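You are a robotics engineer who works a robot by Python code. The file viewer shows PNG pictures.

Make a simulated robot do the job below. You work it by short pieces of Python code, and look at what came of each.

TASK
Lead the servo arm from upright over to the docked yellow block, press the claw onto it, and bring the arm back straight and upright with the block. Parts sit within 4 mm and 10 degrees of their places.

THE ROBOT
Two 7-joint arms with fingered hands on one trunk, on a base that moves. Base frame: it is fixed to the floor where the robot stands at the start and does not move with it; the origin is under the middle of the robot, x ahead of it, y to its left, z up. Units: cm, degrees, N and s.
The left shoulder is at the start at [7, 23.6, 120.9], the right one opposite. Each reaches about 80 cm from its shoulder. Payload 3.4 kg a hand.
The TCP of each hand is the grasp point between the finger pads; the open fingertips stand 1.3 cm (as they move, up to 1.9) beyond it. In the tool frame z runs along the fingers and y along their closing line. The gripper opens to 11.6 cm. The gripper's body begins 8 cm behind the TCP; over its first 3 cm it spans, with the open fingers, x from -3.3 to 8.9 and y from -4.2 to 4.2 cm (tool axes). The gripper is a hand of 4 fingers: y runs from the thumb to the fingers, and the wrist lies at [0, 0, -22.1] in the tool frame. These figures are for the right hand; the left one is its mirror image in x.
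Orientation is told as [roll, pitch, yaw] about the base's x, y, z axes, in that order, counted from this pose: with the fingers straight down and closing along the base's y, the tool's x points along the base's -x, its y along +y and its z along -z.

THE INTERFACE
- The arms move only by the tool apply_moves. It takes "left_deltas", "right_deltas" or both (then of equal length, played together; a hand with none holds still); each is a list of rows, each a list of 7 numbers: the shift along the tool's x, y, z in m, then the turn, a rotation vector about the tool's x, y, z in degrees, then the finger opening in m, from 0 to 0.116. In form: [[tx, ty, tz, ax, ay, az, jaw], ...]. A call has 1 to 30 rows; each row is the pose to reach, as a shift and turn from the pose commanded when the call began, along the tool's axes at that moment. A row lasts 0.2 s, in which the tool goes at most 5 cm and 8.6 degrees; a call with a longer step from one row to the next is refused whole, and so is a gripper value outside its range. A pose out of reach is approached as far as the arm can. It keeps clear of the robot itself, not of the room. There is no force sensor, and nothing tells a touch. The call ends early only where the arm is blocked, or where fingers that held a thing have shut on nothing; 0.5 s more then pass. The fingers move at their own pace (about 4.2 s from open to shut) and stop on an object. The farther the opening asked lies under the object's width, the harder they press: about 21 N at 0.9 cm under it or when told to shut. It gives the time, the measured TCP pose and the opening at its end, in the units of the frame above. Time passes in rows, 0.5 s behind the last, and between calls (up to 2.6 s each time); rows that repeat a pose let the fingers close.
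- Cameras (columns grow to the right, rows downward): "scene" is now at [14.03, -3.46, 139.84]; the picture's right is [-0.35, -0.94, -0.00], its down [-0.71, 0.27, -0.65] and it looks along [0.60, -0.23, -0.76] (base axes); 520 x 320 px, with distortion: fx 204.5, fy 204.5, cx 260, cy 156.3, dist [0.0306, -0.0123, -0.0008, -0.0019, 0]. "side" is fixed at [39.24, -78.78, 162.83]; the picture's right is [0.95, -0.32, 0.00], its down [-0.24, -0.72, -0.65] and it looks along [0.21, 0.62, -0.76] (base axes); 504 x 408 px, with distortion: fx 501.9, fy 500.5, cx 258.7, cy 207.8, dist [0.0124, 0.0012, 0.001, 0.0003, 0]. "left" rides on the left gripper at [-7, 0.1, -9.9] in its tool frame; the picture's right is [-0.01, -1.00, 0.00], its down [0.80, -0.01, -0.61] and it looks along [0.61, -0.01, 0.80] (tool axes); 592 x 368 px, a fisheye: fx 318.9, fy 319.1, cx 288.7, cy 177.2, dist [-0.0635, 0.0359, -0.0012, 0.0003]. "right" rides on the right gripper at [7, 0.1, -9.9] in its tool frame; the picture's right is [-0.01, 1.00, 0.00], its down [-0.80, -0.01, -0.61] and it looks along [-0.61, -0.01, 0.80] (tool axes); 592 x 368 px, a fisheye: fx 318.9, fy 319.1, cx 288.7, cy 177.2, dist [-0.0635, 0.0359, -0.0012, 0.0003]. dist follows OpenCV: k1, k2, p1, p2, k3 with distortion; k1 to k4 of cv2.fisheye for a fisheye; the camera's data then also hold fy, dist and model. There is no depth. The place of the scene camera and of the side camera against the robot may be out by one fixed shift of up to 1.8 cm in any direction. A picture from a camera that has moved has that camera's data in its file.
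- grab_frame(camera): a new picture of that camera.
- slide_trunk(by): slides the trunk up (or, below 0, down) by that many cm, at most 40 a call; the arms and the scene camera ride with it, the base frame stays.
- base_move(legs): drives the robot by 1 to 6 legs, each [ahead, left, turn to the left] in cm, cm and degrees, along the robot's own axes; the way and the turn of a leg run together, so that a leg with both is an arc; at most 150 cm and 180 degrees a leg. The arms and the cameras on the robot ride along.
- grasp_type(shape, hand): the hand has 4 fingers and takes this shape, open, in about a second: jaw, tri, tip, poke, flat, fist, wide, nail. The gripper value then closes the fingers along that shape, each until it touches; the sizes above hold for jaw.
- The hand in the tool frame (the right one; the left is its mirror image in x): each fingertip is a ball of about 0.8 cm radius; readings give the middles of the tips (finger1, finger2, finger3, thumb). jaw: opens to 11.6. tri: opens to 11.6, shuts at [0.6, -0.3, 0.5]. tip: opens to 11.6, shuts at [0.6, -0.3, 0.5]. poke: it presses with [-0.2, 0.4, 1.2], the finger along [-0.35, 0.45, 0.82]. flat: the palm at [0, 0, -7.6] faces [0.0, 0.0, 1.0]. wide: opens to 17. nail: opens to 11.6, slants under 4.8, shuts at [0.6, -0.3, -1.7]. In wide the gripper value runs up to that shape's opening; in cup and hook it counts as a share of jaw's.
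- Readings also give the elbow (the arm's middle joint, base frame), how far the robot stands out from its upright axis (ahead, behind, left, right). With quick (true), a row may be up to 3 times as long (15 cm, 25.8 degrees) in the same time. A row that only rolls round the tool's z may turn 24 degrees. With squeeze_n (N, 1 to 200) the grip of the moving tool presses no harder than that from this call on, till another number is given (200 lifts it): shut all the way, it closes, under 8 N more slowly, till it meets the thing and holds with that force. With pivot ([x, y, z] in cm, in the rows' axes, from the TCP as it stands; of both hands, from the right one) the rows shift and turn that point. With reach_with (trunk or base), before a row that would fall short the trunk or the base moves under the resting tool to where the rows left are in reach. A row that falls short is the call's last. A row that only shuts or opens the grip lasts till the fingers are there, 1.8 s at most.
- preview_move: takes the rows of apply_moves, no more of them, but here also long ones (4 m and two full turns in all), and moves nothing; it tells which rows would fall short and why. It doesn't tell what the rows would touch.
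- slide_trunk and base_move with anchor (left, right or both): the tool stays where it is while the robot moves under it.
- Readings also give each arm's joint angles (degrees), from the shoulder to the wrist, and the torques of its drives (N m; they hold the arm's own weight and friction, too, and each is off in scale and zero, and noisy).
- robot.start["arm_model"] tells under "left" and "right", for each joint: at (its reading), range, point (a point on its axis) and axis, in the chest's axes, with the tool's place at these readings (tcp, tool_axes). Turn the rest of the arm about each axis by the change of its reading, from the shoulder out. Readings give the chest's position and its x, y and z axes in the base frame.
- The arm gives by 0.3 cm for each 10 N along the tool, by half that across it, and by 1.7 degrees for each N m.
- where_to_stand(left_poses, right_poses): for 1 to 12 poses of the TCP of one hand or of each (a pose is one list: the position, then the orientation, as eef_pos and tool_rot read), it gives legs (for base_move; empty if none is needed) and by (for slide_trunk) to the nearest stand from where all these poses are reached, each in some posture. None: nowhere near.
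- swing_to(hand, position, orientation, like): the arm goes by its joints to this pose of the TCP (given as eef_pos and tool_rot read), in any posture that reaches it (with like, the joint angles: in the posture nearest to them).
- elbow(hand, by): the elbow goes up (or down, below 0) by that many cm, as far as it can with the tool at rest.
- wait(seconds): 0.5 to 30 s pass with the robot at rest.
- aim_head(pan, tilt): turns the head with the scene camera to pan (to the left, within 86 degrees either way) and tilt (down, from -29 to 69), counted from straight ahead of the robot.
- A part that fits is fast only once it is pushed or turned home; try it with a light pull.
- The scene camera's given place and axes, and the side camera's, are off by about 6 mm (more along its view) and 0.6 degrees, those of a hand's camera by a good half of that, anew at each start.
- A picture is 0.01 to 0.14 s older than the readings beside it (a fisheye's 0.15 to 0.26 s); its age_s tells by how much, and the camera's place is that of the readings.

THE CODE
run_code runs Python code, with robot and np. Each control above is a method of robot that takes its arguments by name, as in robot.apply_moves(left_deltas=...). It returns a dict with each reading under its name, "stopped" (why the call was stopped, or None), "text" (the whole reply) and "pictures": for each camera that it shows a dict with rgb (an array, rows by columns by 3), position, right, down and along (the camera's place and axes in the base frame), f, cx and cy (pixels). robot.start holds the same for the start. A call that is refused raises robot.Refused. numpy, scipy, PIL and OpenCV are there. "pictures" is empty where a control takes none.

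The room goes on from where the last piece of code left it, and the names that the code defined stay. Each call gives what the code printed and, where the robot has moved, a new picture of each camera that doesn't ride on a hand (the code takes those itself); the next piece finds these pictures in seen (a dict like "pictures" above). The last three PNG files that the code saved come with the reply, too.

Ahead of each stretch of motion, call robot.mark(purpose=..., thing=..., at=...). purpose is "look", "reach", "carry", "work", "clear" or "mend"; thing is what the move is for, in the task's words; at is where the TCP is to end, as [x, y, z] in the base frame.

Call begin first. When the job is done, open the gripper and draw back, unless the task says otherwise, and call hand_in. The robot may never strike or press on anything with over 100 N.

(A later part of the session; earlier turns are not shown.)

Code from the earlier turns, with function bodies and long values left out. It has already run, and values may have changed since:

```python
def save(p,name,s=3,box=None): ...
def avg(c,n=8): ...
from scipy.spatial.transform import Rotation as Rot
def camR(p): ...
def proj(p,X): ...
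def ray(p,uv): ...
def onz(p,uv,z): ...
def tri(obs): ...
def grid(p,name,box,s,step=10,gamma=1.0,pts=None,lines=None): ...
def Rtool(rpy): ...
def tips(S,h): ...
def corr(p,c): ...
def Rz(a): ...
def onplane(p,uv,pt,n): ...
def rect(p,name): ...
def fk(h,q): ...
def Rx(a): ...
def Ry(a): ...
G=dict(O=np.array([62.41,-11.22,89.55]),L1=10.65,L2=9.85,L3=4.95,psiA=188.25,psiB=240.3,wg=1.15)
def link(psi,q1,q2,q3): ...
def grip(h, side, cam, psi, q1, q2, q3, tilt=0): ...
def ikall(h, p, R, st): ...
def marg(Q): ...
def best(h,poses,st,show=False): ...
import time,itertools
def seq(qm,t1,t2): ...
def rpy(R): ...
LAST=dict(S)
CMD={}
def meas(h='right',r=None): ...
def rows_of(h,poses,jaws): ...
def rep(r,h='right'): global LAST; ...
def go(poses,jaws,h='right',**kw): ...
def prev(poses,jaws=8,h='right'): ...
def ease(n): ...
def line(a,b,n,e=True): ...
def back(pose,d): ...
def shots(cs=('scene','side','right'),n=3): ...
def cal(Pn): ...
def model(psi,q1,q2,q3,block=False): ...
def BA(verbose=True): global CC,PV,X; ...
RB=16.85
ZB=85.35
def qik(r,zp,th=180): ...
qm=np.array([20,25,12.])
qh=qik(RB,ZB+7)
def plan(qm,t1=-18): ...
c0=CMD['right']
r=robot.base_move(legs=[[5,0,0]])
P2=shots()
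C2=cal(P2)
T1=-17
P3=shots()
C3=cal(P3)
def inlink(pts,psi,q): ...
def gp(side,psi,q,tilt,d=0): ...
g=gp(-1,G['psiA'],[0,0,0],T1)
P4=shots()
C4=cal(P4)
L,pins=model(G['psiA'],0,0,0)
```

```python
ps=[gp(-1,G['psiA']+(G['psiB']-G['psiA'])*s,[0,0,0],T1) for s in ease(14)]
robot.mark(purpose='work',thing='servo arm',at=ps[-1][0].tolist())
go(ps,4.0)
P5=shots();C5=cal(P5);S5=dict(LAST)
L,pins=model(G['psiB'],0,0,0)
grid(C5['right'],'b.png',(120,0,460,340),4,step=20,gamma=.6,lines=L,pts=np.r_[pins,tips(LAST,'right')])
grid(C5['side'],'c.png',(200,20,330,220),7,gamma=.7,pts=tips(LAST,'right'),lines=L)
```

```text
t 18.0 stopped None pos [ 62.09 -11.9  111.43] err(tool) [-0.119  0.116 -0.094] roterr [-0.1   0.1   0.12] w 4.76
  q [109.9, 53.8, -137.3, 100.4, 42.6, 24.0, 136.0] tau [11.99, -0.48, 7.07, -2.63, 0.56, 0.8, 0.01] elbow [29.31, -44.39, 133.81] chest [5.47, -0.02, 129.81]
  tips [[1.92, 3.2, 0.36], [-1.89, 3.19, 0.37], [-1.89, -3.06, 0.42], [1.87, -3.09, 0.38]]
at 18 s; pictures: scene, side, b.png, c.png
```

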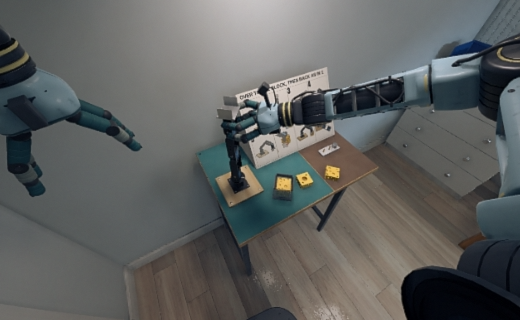

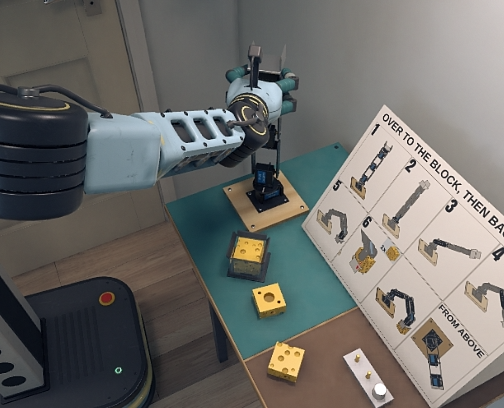

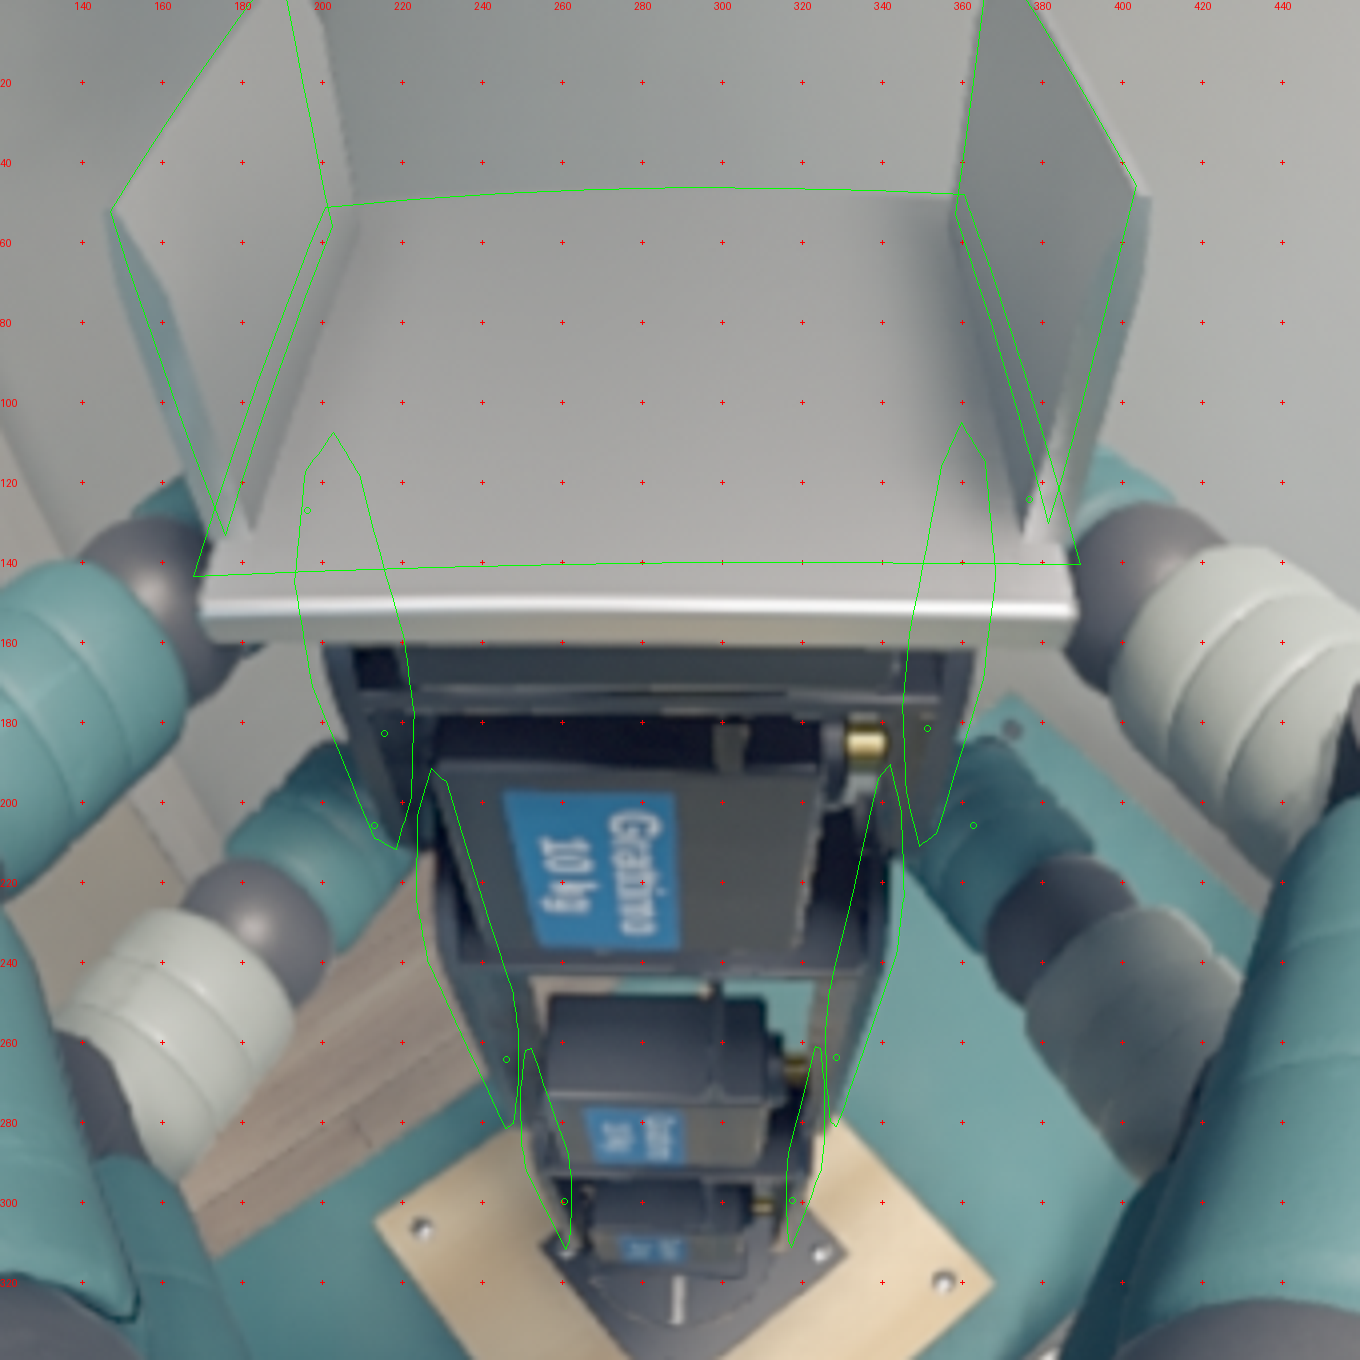

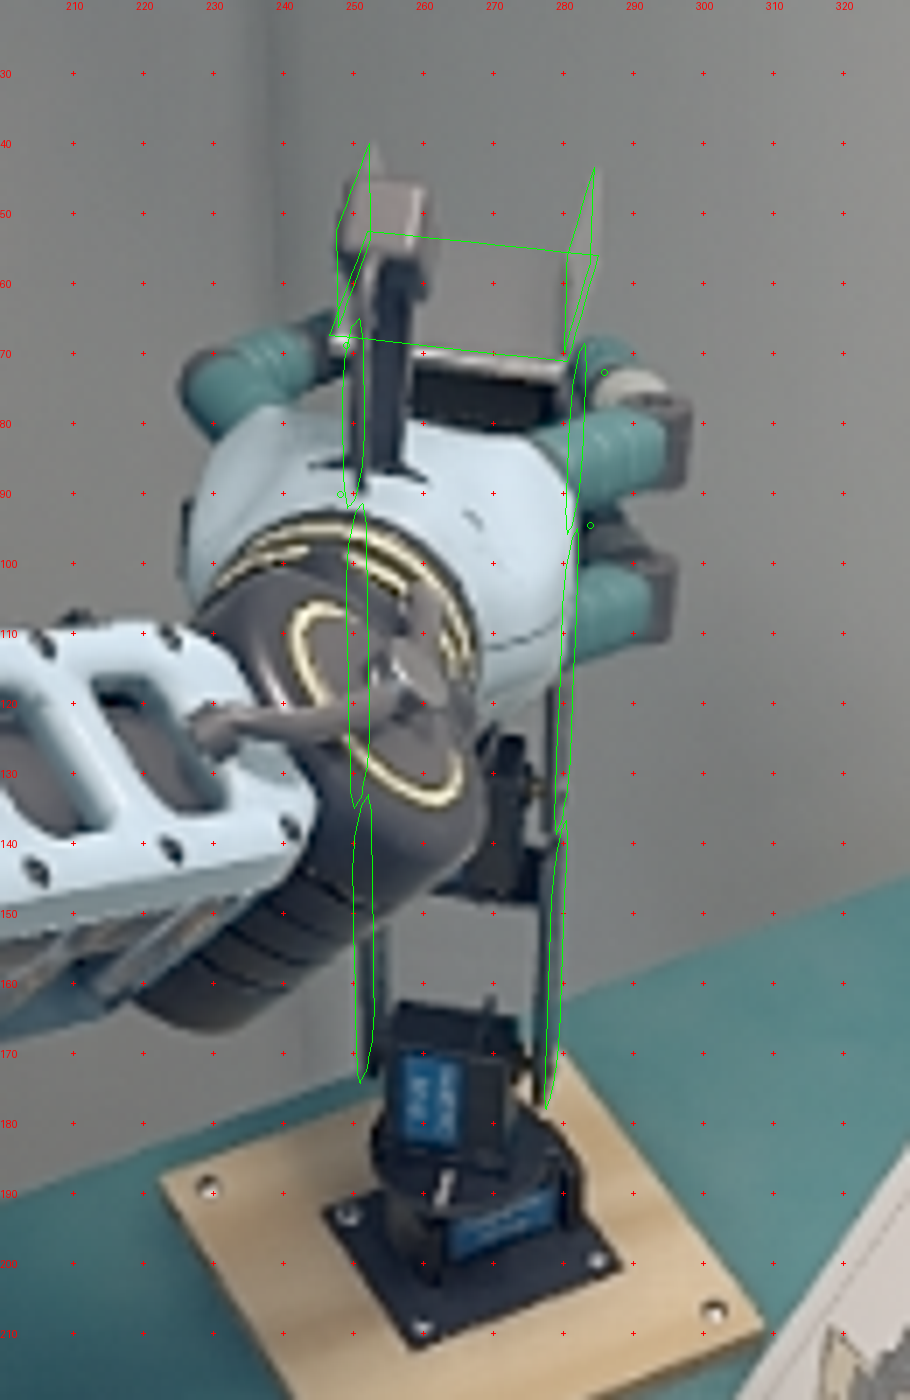

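```python
def lean(s): 
    # shoulder leads slightly, then elbow, then wrist
    return qm*np.array([s,s,s])
ps=[gp(-1,G['psiB'],lean(s),T1) for s in ease(16)]
prev(ps,4)
pl=plan(qm,T1)[3:]
prev(pl)
best('right',pl[:16],[5,0,0,129.8],(1,))
best('right',pl[:16],[5,0,0,129.8],(0,))
```

```text
every row is in reach
right fingertips at the last pose, as now bent (base frame): [[58.7, -24.2, 108.6], [59.9, -22.1, 105.7], [54.4, -19.0, 105.7], [53.2, -21.1, 108.6]]
right hand would fall short: row 5, 6, 7, 8, 9, 10, 11, 12, 13, 19, 20, 21, 22, 23 (row 5: joint 3, 7 at its end (1 is at the shoulder); short by 0.4 cm and 5.0 degrees; another posture of the arm reaches the last pose; with reach_with the robot looks for a place from which the rows are in reach)
right fingertips at the last pose, as now bent (base frame): [[60.1, -21.7, 106.3], [58.6, -24.4, 108.3], [53.1, -21.3, 108.3], [54.7, -18.5, 106.3]]
1 104 (np.float64(-20.0), np.float64(132.0), 28) [ 62.  63. -98.  90.  39.  52. 121.] [ 25. -47. 123.] 49.0
1 52 (np.float64(-48.0), np.float64(148.0), 50) [ 15.  31. -27.  59.  -2.  83. 140.] [ 21. -37. 107.] 32.0
1 108 (np.float64(28.0), np.float64(140.0), 29) [ 47.  65. -89.  81.  35.  67. 122.] [ 23. -47. 120.] 48.0
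1 108 (np.float64(-144.0), np.float64(120.0), 35) [  67.   80. -100.   98.   17.   44.  140.] [ 19. -50. 126.] 32.0
1 40 (np.float64(-152.0), np.float64(104.0), 40) [   5.   40.    9.  108.  -90.   76. -140.] [ 17. -42. 110.] 32.0
1 60 (np.float64(-144.0), np.float64(108.0), 27) [  31.   59.  -21.  109.  -93.   79. -120.] [ 22. -46. 118.] 35.0
1 96 (np.float64(40.0), np.float64(128.0), 23) [ 102.   57. -101.  100.  -80.   75. -108.] [ 29. -45. 133.] 40.0
1 112 (np.float64(68.0), np.float64(140.0), 19) [ 110.   34. -116.   84.  -74.   87. -105.] [ 35. -37. 137.] 28.0
1 128 (np.float64(100.0), np.float64(148.0), 13) [ 107.   12. -129.   63.  -69.  100. -110.] [ 39. -27. 136.] 15.0
1 112 (np.float64(68.0), np.float64(140.0), 19) [ 107.   35. -118.   86.  -78.   86. -105.] [ 35. -37. 135.] 29.0
1 96 (np.float64(40.0), np.float64(128.0), 23) [  93.   57. -100.  100.  -87.   75. -108.] [ 29. -45. 130.] 40.0
1 64 (np.float64(-140.0), np.float64(116.0), 31) [  27.   58.  -26.  106. -101.   77. -122.] [ 21. -46. 117.] 38.0
1 56 (np.float64(-144.0), np.float64(112.0), 42) [   2.   50.   -3.  103.  -91.   66. -144.] [ 16. -45. 112.] 28.0
1 116 (np.float64(-140.0), np.float64(128.0), 33) [  71.   75. -113.   91.   11.   39.  141.] [ 21. -49. 126.] 31.0
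1 116 (np.float64(-36.0), np.float64(148.0), 47) [ 42.  63. -91.  70.  25.  64. 125.] [ 22. -47. 119.] 45.0
1 36 (np.float64(-124.0), np.float64(160.0), 64) [ 10.  24.   3.  46. -59.  83. 151.] [ 19. -35. 106.] 21.0
0 24 (np.float64(-40.0), np.float64(132.0), 38) [  6.  21.   3.  90. 120. -62.   2.] [ 18. -33. 105.] 44.0
0 8 (np.float64(-48.0), np.float64(148.0), 42) [ 12.   9.  12.  59. 138. -90. -22.] [ 21. -28. 104.] 25.0
0 20 (np.float64(-40.0), np.float64(140.0), 39) [  3.  17.  14.  81. 123. -77.  -6.] [ 16. -32. 104.] 38.0
0 36 (np.float64(-144.0), np.float64(120.0), 36) [ -2.  32.  12.  98. 110. -68.  15.] [ 14. -38. 107.] 46.0
0 36 (np.float64(-152.0), np.float64(104.0), 40) [  6.  37.  11. 108.  88. -79.  40.] [ 17. -40. 109.] 36.0
0 60 (np.float64(-144.0), np.float64(108.0), 27) [ 31.  59. -21. 109.  87. -79.  60.] [ 22. -46. 118.] 35.0
0 96 (np.float64(40.0), np.float64(128.0), 23) [ 102.   57. -101.  100.  100.  -75.   72.] [ 29. -45. 133.] 40.0
0 112 (np.float64(68.0), np.float64(140.0), 19) [ 110.   34. -116.   84.  106.  -87.   75.] [ 35. -37. 137.] 28.0
0 128 (np.float64(100.0), np.float64(148.0), 13) [ 107.   12. -129.   63.  111. -100.   70.] [ 39. -27. 136.] 15.0
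0 112 (np.float64(68.0), np.float64(140.0), 19) [ 107.   35. -118.   86.  102.  -86.   75.] [ 35. -37. 135.] 29.0
0 96 (np.float64(40.0), np.float64(128.0), 23) [  93.   57. -100.  100.   93.  -75.   72.] [ 29. -45. 130.] 40.0
0 64 (np.float64(-140.0), np.float64(116.0), 31) [ 27.  58. -26. 106.  79. -77.  58.] [ 21. -46. 117.] 38.0
0 48 (np.float64(-144.0), np.float64(116.0), 43) [  2.  44.   2. 103.  84. -72.  36.] [ 16. -43. 110.] 41.0
0 52 (np.float64(-140.0), np.float64(128.0), 43) [ -5.  42.   2.  91. 110. -62.   8.] [ 13. -42. 109.] 53.0
0 40 (np.float64(-36.0), np.float64(148.0), 39) [  0.  29.   6.  70. 123. -75. -15.] [ 15. -37. 106.] 40.0
0 4 (np.float64(-124.0), np.float64(160.0), 57) [ 14.  12.  31.  46.  91. -94. -26.] [ 21. -31. 105.] 21.0
at 18 s; pictures: scene, side
```

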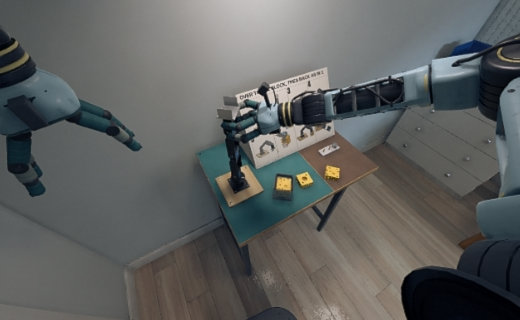

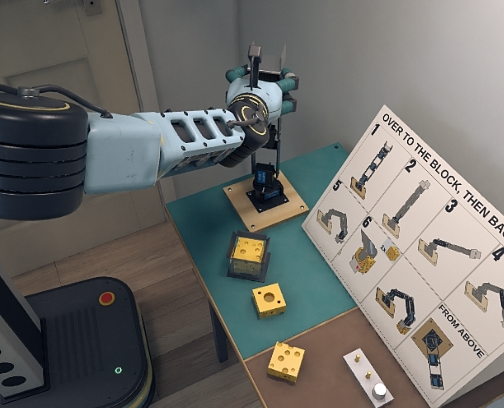

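```python
robot.mark(purpose='work',thing='servo arm',at=ps[-1][0].tolist())
go(ps,4.0)
P6=shots();C6=cal(P6);S6=dict(LAST)
def model(psi,q1,q2,q3,block=False):
    E,W,d,f=link(psi,q1,q2,q3);a=np.cross(d,f);L=[]
    def loop(pts): L.extend([(pts[i],pts[(i+1)%len(pts)]) for i in range(len(pts))])
    F=lambda u,v,w:W+u*f+v*a+w*d
    for s in (-1,1):
        loop([F(-1.85,2.66*s,G['L3']),F(-1.85,2.66*s,G['L3']+2.55),F(1.85,2.66*s,G['L3']+2.55),F(1.85,2.66*s,G['L3'])])
        for J,dd,l in [(W,d,2.5),(E,(W-E)/G['L2'],G['L2']-2.9),(G['O'],(E-G['O'])/G['L1'],G['L1']-2.8)]:
            ff=np.cross(a,dd);t=np.radians(np.arange(0,181,45))
            loop([J+2.6*s*a+l*dd+1.25*(np.cos(x)*ff+np.sin(x)*dd) for x in t]+[J+2.6*s*a-1.25*(np.cos(x)*ff+np.sin(x)*dd) for x in t])
    loop([F(-2.3,-2.72,G['L3']),F(-2.3,2.72,G['L3']),F(2.3,2.72,G['L3']),F(2.3,-2.72,G['L3'])])
    if block: loop([F(u,v,G['L3']+5) for u,v in [(-2.5,-2.5),(-2.5,2.5),(2.5,2.5),(2.5,-2.5)]])
    return L,np.array([J+2.7*s*a for J in (G['O'],E,W) for s in (-1,1)])
L,pins=model(G['psiB'],*qm)
grid(C6['right'],'b.png',(120,0,460,368),4,step=20,gamma=.6,lines=L,pts=np.r_[pins,tips(LAST,'right')])
grid(C6['side'],'c.png',(180,50,330,250),6,gamma=.7,pts=pins)
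grid(C6['scene'],'a.png',(210,95,330,205),10,gamma=.6,pts=pins,lines=L)
```

```text
t 21.8 stopped None pos [ 56.42 -21.69 106.98] err(tool) [-0.038  0.076  0.061] roterr [ 0.16 -0.1   0.05] w 4.69
  q [54.3, 44.0, -109.6, 59.2, 58.3, 97.2, 113.6] tau [7.69, 4.05, 3.61, 0.06, 0.49, 0.68, 0.08] elbow [28.93, -40.74, 116.22] chest [5.4, -0.08, 129.8]
  tips [[1.92, 3.2, 0.36], [-1.89, 3.19, 0.37], [-1.89, -3.06, 0.42], [1.76, -3.08, 0.39]]
at 22 s; pictures: scene, side, b.png, c.png, a.png
```

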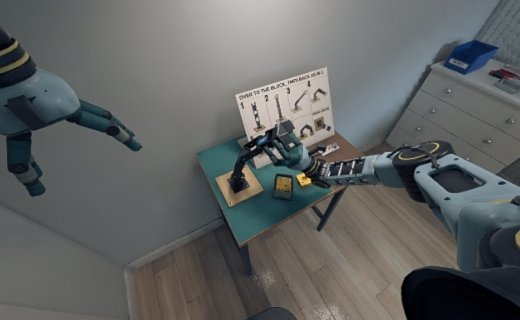

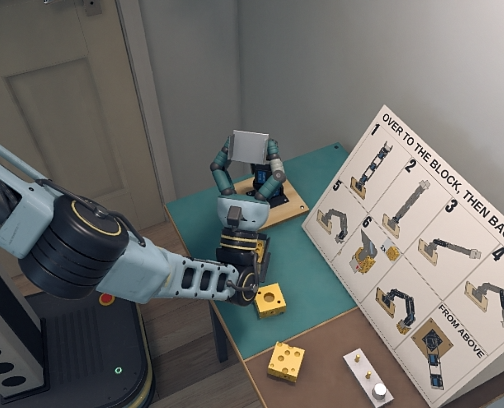

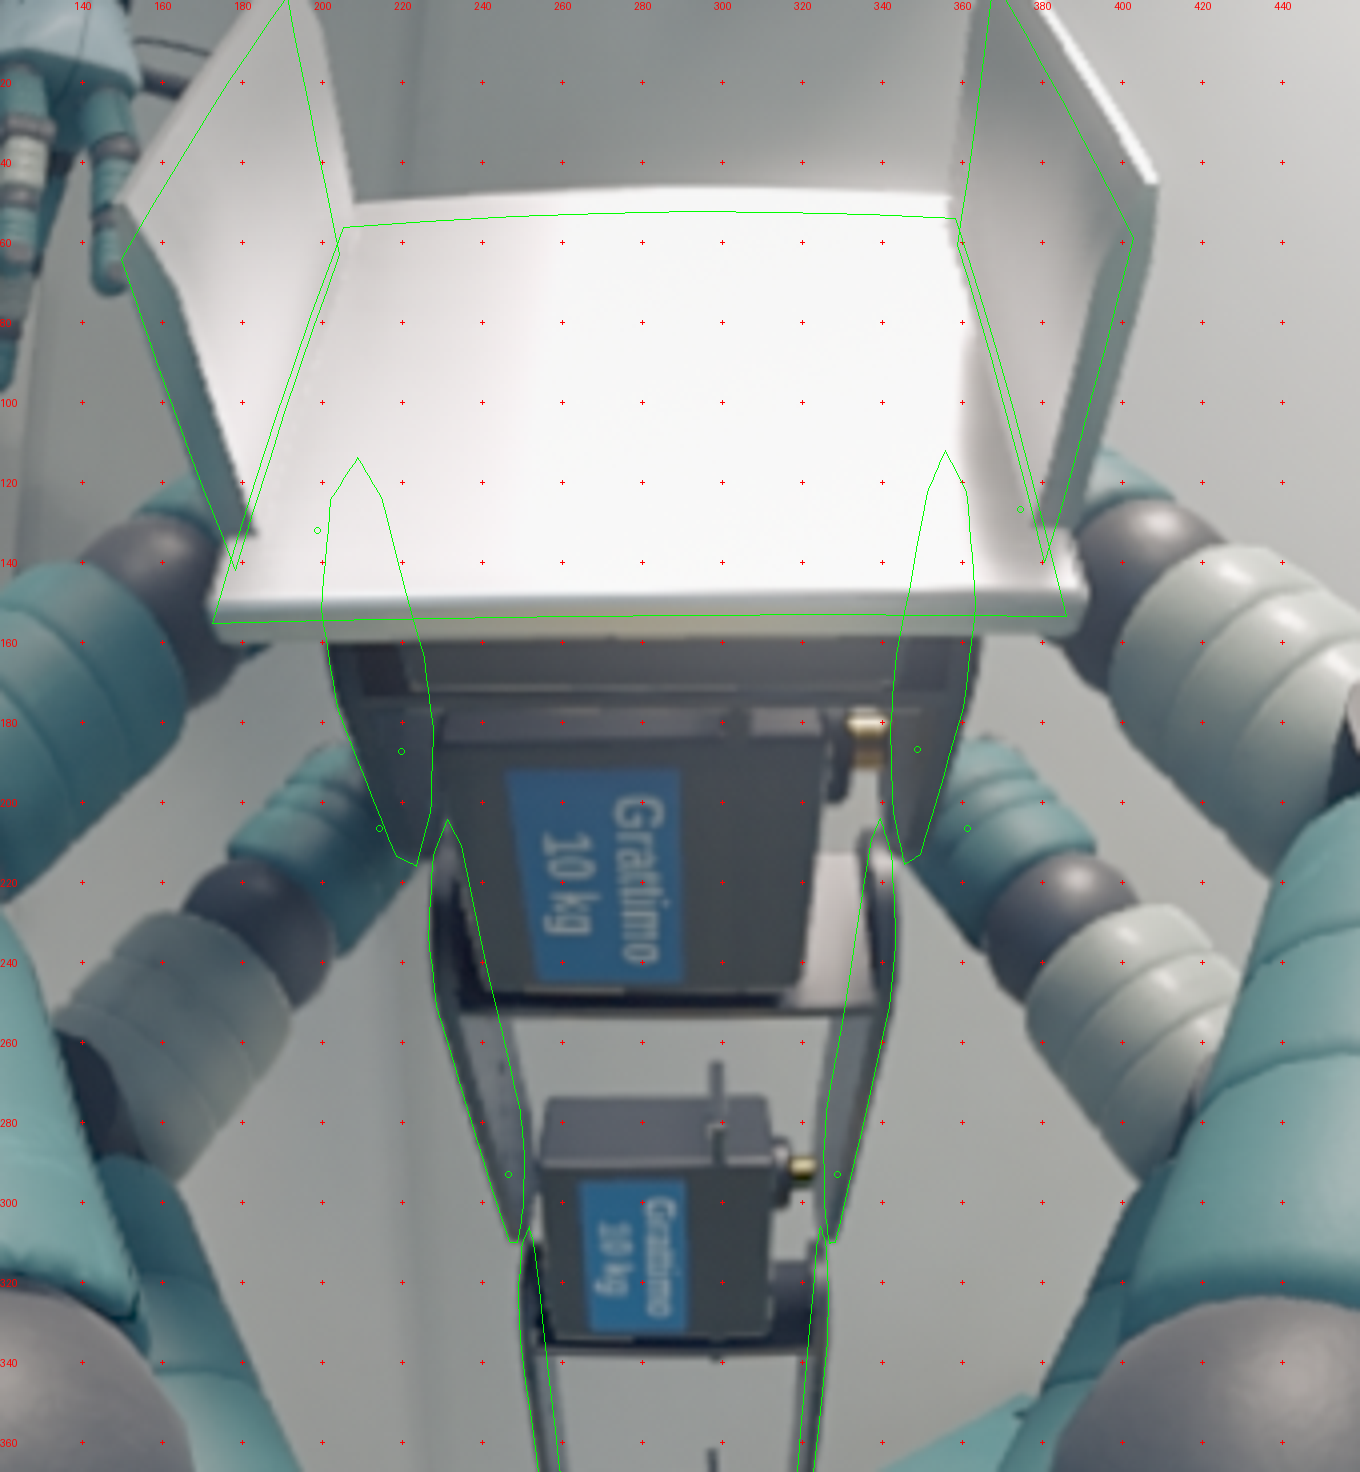

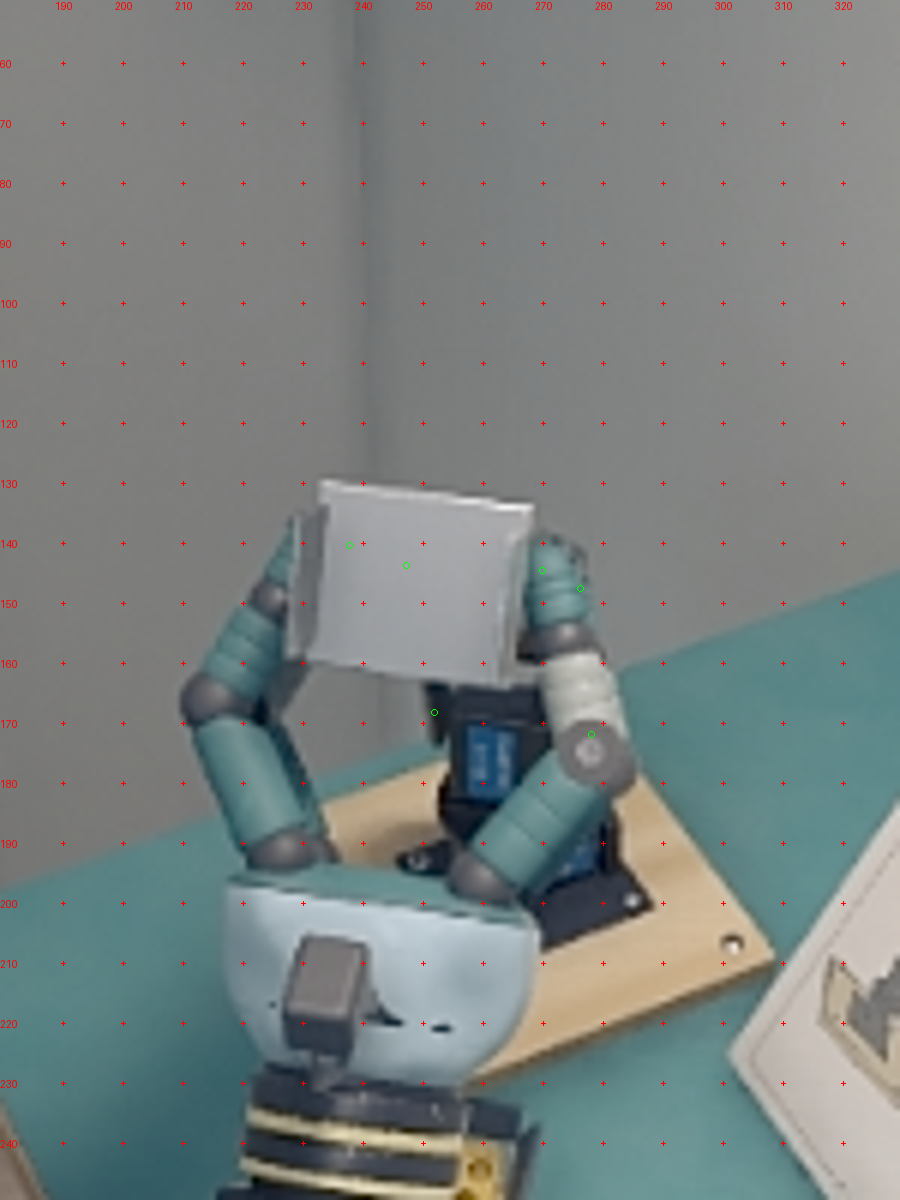

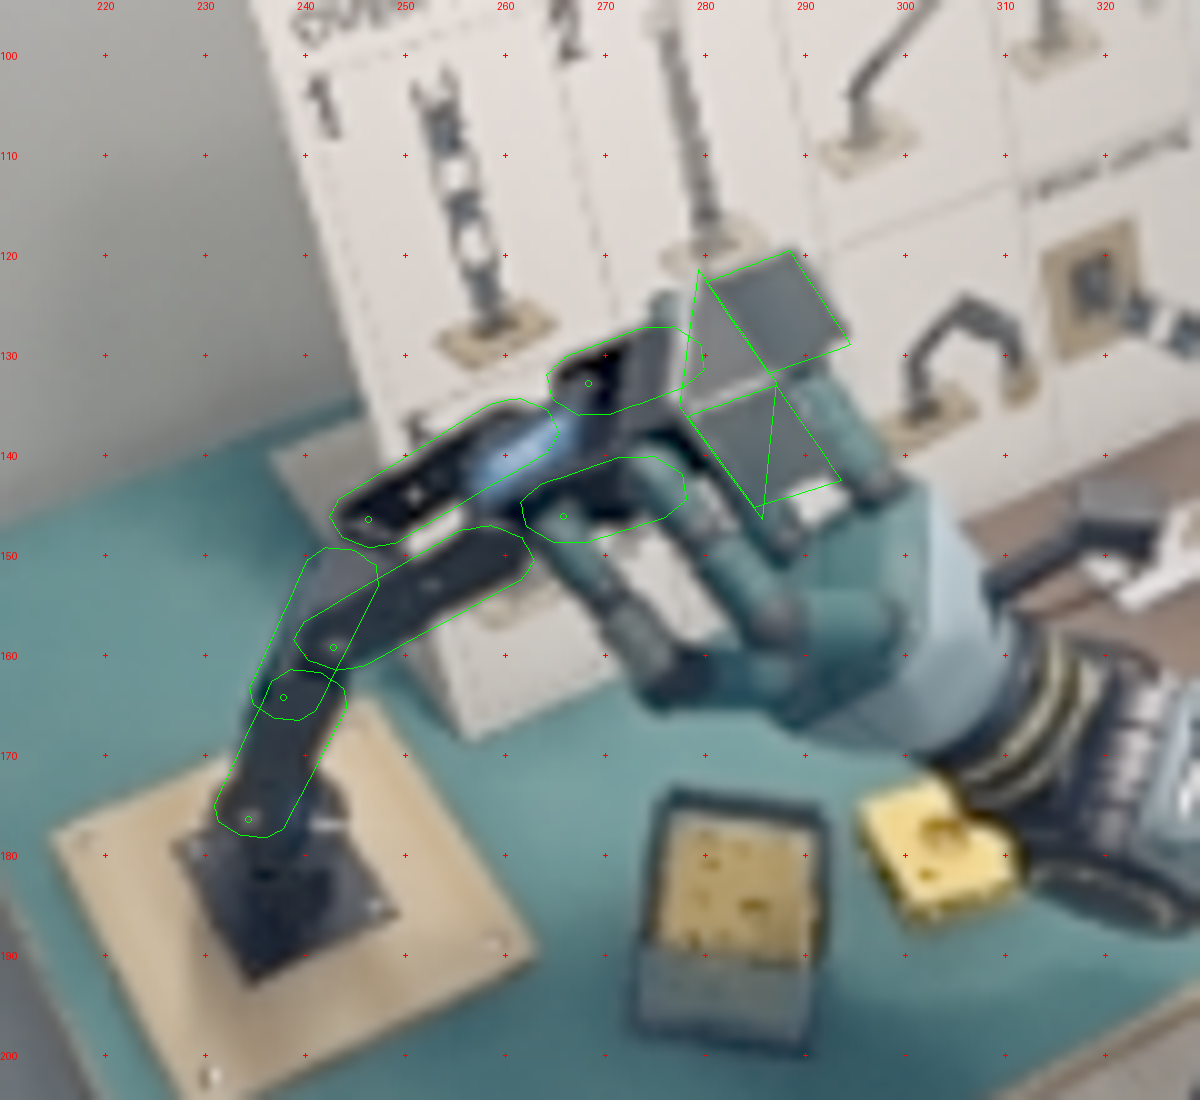

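```python
def armpts(psi,q,block=False):
    E,W,d,f=link(psi,*q);a=np.cross(d,f);pts=[]
    def box(o,dd,ur,vr,wr):
        ff=np.cross(a,dd)
        for u in np.linspace(-ur,ur,6):
            for v in np.linspace(-vr,vr,5):
                for w in np.arange(wr[0],wr[1]+.01,(wr[1]-wr[0])/np.ceil((wr[1]-wr[0])/.8)): pts.append(o+u*ff+v*a+w*dd)
    box(W,d,1.25,2.65,(-1.25,4.7));box(W,d,2.35,2.75,(4.7,7.5));box(E,(W-E)/G['L2'],1.25,2.65,(-1,G['L2']));box(G['O'],(E-G['O'])/G['L1'],1.25,2.65,(-1,G['L1']))
    if block: box(W,d,2.5,2.5,(5,10))
    return np.array(pts)
def segd(P_,a,b):
    a=np.array(a,float);b=np.array(b,float);t=np.clip((P_-a)@(b-a)/((b-a)@(b-a)),0,1);return np.linalg.norm(P_-a-t[:,None]*(b-a),axis=1).min()
def clear(pose,jaw,pts):
    Q=(pts-pose[0])@pose[1];tip=np.array([jaw/2+.8,.5]);root=np.array([2.8,-8.0]);D=np.linalg.norm(tip-root);l1,l2=5.0,4.7
    x=(l1*l1-l2*l2+D*D)/(2*D);h=np.sqrt(max(l1*l1-x*x,0));e=(tip-root)/D;k=root+x*e+h*np.array([e[1],-e[0]]);out=[]
    for sx in(-1.9,1.9):
        for sy in(-1,1): out+=[segd(Q,[sx,sy*root[0],root[1]],[sx,sy*k[0],k[1]])-1.05,segd(Q,[sx,sy*k[0],k[1]],[sx,sy*tip[0],tip[1]])-.85]
    bd=lambda lo,hi:np.linalg.norm(np.maximum(np.maximum(np.array(lo)-Q,Q-hi),0),axis=1).min()
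    return round(min(out),1),round(min(bd([-3.3,-4.4,-28],[3.3,4.4,-7.5]),bd([-5.5,-1.5,-13],[9.2,1.5,-9])),1)
def roll(q,s,dm,gam,t0,t1=-180,pw=1):
    p,R=gp(-1,G['psiB'],q,t0+(t1-t0)*s,dm*abs(np.sin(np.pi*s))**pw);return p,R@Rx(gam*np.sin(np.pi*s)**2)
def trap(n,k=3):
    v=np.minimum(np.minimum(np.arange(1,n+1),np.arange(n,0,-1))/(k+1),1);return np.cumsum(v)/v.sum()
pts=armpts(G['psiB'],qm)
for gam in [0,-10,-20,-30,-40,20]:
    ps=[roll(qm,s,4,gam,T1) for s in trap(28)]
    print(gam,ps[13][1][:,2],np.min([clear(p,10,pts) for p in ps],0));prev(ps,10)
```

```text
0 [ 0.373  0.649 -0.663] [2.  3.9]
right hand would fall short: row 12, 13, 14, 15, 16, 17, 18, 19, 20, 21, 22, 23, 24, 25, 26, 27, 28 (row 12: joint 3, 7 at its end (1 is at the shoulder); short by 0.4 cm and 4.0 degrees; another posture of the arm reaches the last pose; with reach_with the robot looks for a place from which the rows are in reach)
right fingertips at the last pose, as now bent (base frame): [[60.1, -21.7, 106.3], [58.6, -24.4, 108.3], [53.1, -21.3, 108.4], [54.6, -18.6, 106.3]]
-10 [ 0.518  0.553 -0.653] [2.  3.8]
right hand would fall short: row 12, 13, 14, 15, 16, 17, 18, 19, 20, 21, 22, 23, 24, 25, 26, 27, 28 (row 12: joint 7 at its end (1 is at the shoulder); short by 0.5 cm and 6.0 degrees; another posture of the arm reaches the last pose; with reach_with the robot looks for a place from which the rows are in reach)
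right fingertips at the last pose, as now bent (base frame): [[60.1, -21.7, 106.3], [58.6, -24.4, 108.3], [53.1, -21.3, 108.4], [54.6, -18.6, 106.3]]
-20 [ 0.647  0.44  -0.623] [1.8 3.7]
right hand would fall short: row 17, 18, 19, 20, 21, 22, 23, 24, 25, 26, 27, 28 (row 17: joint 2, 7 at its end (1 is at the shoulder); short by 0.6 cm and 7.0 degrees; another posture of the arm reaches the last pose; with reach_with the robot looks for a place from which the rows are in reach)
right fingertips at the last pose, as now bent (base frame): [[60.1, -21.7, 106.3], [58.6, -24.4, 108.3], [53.1, -21.3, 108.4], [54.6, -18.6, 106.3]]
-30 [ 0.757  0.313 -0.574] [1.3 3.6]
right hand would fall short: row 24, 25, 26, 27, 28 (row 24: joint 1, 2 at its end (1 is at the shoulder); short by 0.5 cm and 7.0 degrees; another posture of the arm reaches the last pose; with reach_with the robot looks for a place from which the rows are in reach)
right fingertips at the last pose, as now bent (base frame): [[60.1, -21.7, 106.3], [58.6, -24.4, 108.3], [53.1, -21.3, 108.4], [54.6, -18.6, 106.3]]
-40 [ 0.843  0.177 -0.508] [0.7 3.5]
every row is in reach
right fingertips at the last pose, as now bent (base frame): [[60.1, -21.7, 106.3], [58.6, -24.4, 108.3], [53.1, -21.3, 108.4], [54.6, -18.6, 106.3]]
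20 [ 0.054  0.781 -0.623] [1.8 3.7]
right hand would fall short: row 13, 14, 15, 16, 17, 18, 19, 20, 21, 22, 23, 24, 25, 26, 27, 28 (row 13: joint 3, 7 at its end (1 is at the shoulder); short by 0.4 cm and 4.0 degrees; another posture of the arm reaches the last pose; with reach_with the robot looks for a place from which the rows are in reach)
right fingertips at the last pose, as now bent (base frame): [[60.1, -21.7, 106.3], [58.6, -24.4, 108.3], [53.1, -21.3, 108.4], [54.6, -18.6, 106.3]]
at 22 s; pictures: scene, side
```

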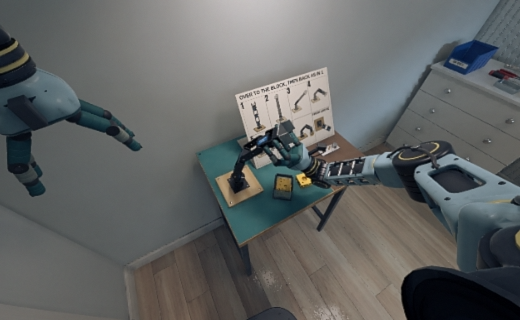

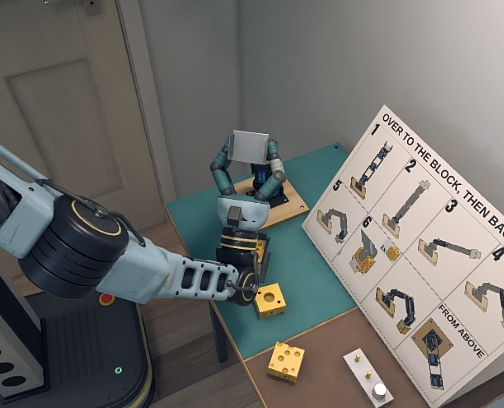

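```python
def bump(s,c,w): x=(s-c)/w;return np.cos(np.pi*x/2)**2 if abs(x)<1 else 0.
def roll(q,s,dm,gam,c,t0=T1,t1=-180,pw=1):
    p,R=gp(-1,G['psiB'],q,t0+(t1-t0)*s,dm*abs(np.sin(np.pi*s))**pw);return p,R@Rx(gam*bump(s,c,c if s<c else min(1-c,.5)))
def ok(ps,j=10):
    t=robot.preview_move(right_deltas=rows_of('right',ps,j))['text'];return 'OK' if t.startswith('every') else t[t.find('(row'):][:28]
for c in [.3,.36,.42]:
  for gam in [-20,-26,-32,-38]:
    ps=[roll(qm,s,6,gam,c) for s in trap(28)]
    g2=[gp(1,G['psiB'],qm+(qh-qm)*s,0) for s in np.linspace(0,1,7)]
    print(c,gam,np.min([clear(p,10,pts) for p in ps],0),ok(ps),ok(ps[1::2]+g2[1:]+[gp(1,G['psiB'],qik(RB,ZB),0)]+g2[::-1]))
```

```text
0.3 -20 [1.7 4.3] (row 16: joint 2, 7 at its e (row 9: joint 2, 7 at its en
0.3 -26 [1.5 4.2] OK OK
0.3 -32 [1.2 4.2] OK OK
0.3 -38 [0.8 4.1] OK OK
0.36 -20 [1.7 4.3] (row 17: joint 2, 7 at its e (row 9: joint 2, 7 at its en
0.36 -26 [1.4 4.3] OK OK
0.36 -32 [1.1 4.2] (row 24: joint 1, 2 at its e (row 12: joint 1, 2 at its e
0.36 -38 [0.8 4.2] OK OK
0.42 -20 [1.7 4.3] (row 17: joint 2, 7 at its e (row 9: joint 2, 7 at its en
0.42 -26 [1.4 4.3] OK OK
0.42 -32 [1.1 4.3] (row 24: joint 1, 2 at its e (row 12: joint 1, 2 at its e
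0.42 -38 [0.8 4.3] OK OK
at 22 s; pictures: scene, side
```

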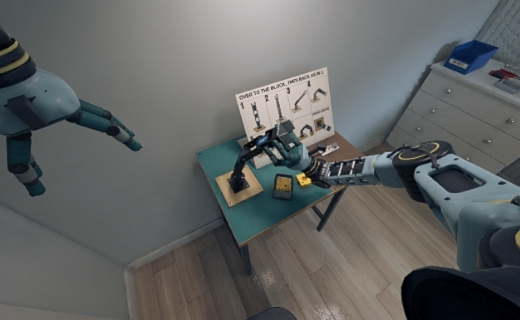

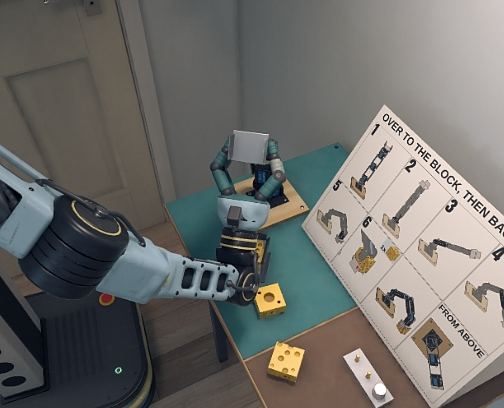

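```python
def roll(q,s,dm,gam,c,t0=T1,t1=-180,pw=1,ky=0):
    p,R=gp(-1,G['psiB'],q,t0+(t1-t0)*s,dm*abs(np.sin(np.pi*s))**pw);b=bump(s,c,c if s<c else min(1-c,.5));return p+R[:,1]*ky*b,R@Rx(gam*b)
def steps(ps):
    a=[CMD['right']]+ps;return max(np.linalg.norm(x[0]-y[0]) for x,y in zip(a,ps)),max(np.degrees(Rot.from_matrix(x[1].T@y[1]).magnitude()) for x,y in zip(a,ps))
ss=trap(17,2)*.5;jw=np.minimum(8+.5*np.arange(1,18),11)
cl={ky:min(clear(roll(qm,s,6,-29,.3,ky=ky),j,pts)[0] for s,j in list(zip(ss,jw))[2:]) for ky in [-1.5,-1,-.5,0,.5,1,1.5]};print(cl);ky=max(cl,key=cl.get)
ps=[roll(qm,s,6,-29,.3,ky=ky) for s in ss];ps2=[roll(qm,.5+.5*s,6,-29,.3,ky=ky) for s in trap(13,2)]
res=ok(ps+ps2);print(ky,steps(ps),res)
if res=='OK':
    robot.mark(purpose='reach',thing='servo arm',at=ps2[-1][0].tolist())
    go([CMD['right']]+ps,np.r_[8,jw])
    prev(ps2,10)
    P7=shots();C7=cal(P7);S7=dict(LAST)
    grid(C7['right'],'b.png',(0,0,592,368),2,step=20,gamma=.6,lines=L,pts=np.r_[pins,list(X.values())])
    grid(C7['scene'],'a.png',(210,95,330,205),10,gamma=.6,pts=pins,lines=L)
```

```text
{-1.5: np.float64(0.9), -1: np.float64(1.3), -0.5: np.float64(1.7), 0: np.float64(1.8), 0.5: np.float64(1.3), 1: np.float64(0.8), 1.5: np.float64(0.3)}
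0 (np.float64(0.637157403613065), np.float64(7.406845136742896)) (row 27: joint 1, 2 at its e
at 22 s; pictures: scene, side
```

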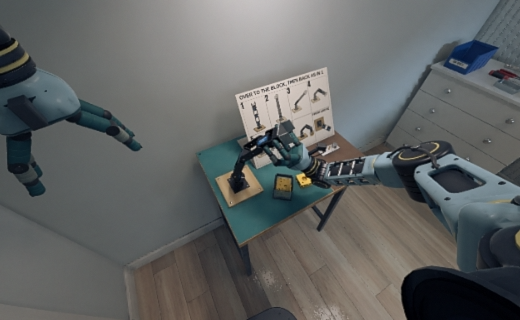

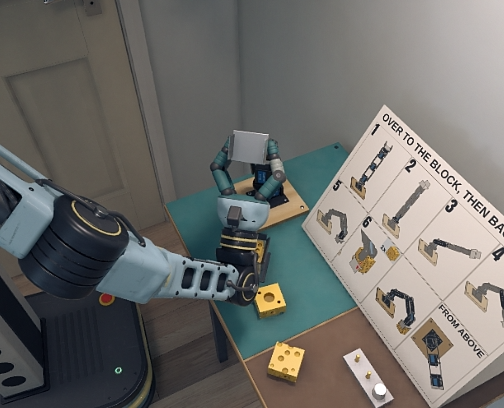

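```python
ss=np.r_[trap(17,2)*.5,.5+.5*trap(13,2)]
t=time.time()
for dm in [1.5,3.5]:
  for c in [.22,.28,.34]:
    print(dm,c,[(gam,ok([roll(qm,s,dm,gam,c) for s in ss])[-19:-9] or 'OK') for gam in [-20,-23,-26,-29,-32,-35]],np.min([clear(roll(qm,s,dm,-28,c),11,pts) for s in ss],0))
print(time.time()-t)
```

```text
1.5 0.22 [(-20, 'joint 3, 7'), (-23, 'joint 3, 7'), (-26, 'joint 3 at'), (-29, 'OK'), (-32, 'OK'), (-35, 'OK')] [0.5 1.8]
1.5 0.28 [(-20, 'joint 3, 7'), (-23, 'OK'), (-26, 'OK'), (-29, 'OK'), (-32, 'OK'), (-35, 'OK')] [0.6 1.8]
1.5 0.34 [(-20, 'OK'), (-23, 'OK'), (-26, 'OK'), (-29, 'OK'), (-32, 'OK'), (-35, 'OK')] [0.6 1.8]
3.5 0.22 [(-20, 'joint 2, 7'), (-23, 'joint 2, 7'), (-26, 'joint 2, 7'), (-29, 'OK'), (-32, 'joint 1, 2'), (-35, 'joint 1, 2')] [1.2 2.9]
3.5 0.28 [(-20, 'joint 2, 7'), (-23, 'joint 2, 7'), (-26, 'joint 1, 2'), (-29, 'joint 1, 2'), (-32, 'OK'), (-35, 'OK')] [1.3 3. ]
3.5 0.34 [(-20, 'joint 2, 7'), (-23, 'OK'), (-26, 'OK'), (-29, 'OK'), (-32, 'OK'), (-35, 'OK')] [1.4 3.1]
21.28617262840271
at 22 s; pictures: scene, side
```

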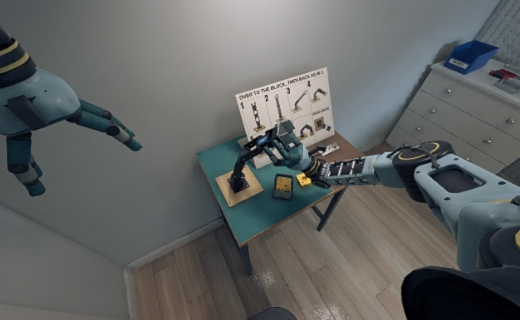

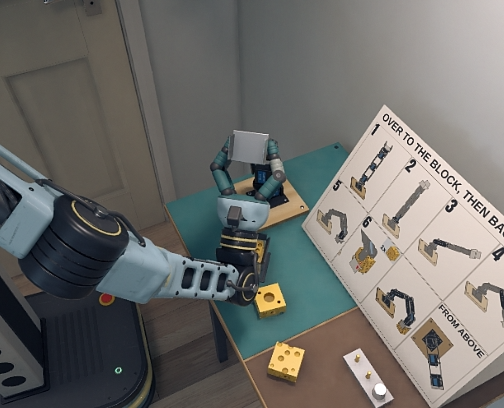

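```python
al=[roll(qm,s,3.2,-27,.35) for s in ss];ps,ps2=al[:17],al[17:]
res=ok(al);print(steps(al),res,[clear(p,j,pts)[0] for p,j in zip(ps,jw)])
if res=='OK':
    robot.mark(purpose='reach',thing='servo arm',at=ps2[-1][0].tolist())
    go([CMD['right']]+ps,np.r_[8,jw])
    prev(ps2,10)
    P7=shots();C7=cal(P7);S7=dict(LAST)
    grid(C7['right'],'b.png',(0,0,592,368),2,step=20,gamma=.6,lines=L,pts=np.r_[pins,list(X.values())])
    grid(C7['scene'],'a.png',(210,95,330,205),10,gamma=.6,pts=pins,lines=L)
```

```text
(np.float64(0.4803309405801389), np.float64(8.338518103198707)) OK [np.float64(1.5), np.float64(1.8), np.float64(2.0), np.float64(2.1), np.float64(1.9), np.float64(1.6), np.float64(1.5), np.float64(1.4), np.float64(1.5), np.float64(1.6), np.float64(1.7), np.float64(1.7), np.float64(1.6), np.float64(1.7), np.float64(1.8), np.float64(1.8), np.float64(1.8)]
t 28.1 stopped None pos [ 55.18 -23.91 109.66] err(tool) [-0.118  0.103  0.032] roterr [ 0.14  0.07 -0.17] w 10.9
  q [3.8, 80.3, -13.1, 128.2, 67.3, -37.3, 83.8] tau [5.25, 7.39, 5.66, 1.74, -0.16, 0.61, -0.02] elbow [15.24, -50.53, 125.14] chest [5.27, -0.13, 129.74]
  tips [[1.89, 6.29, 0.47], [-1.9, 6.33, 0.46], [-2.03, -6.38, 0.36], [1.81, -6.35, 0.47]]
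every row is in reach
right fingertips at the last pose, as now bent (base frame): [[62.8, -23.2, 106.2], [61.2, -26.0, 108.2], [50.3, -19.7, 108.3], [51.9, -17.0, 106.3]]
at 28 s; pictures: scene, side, b.png, a.png
```

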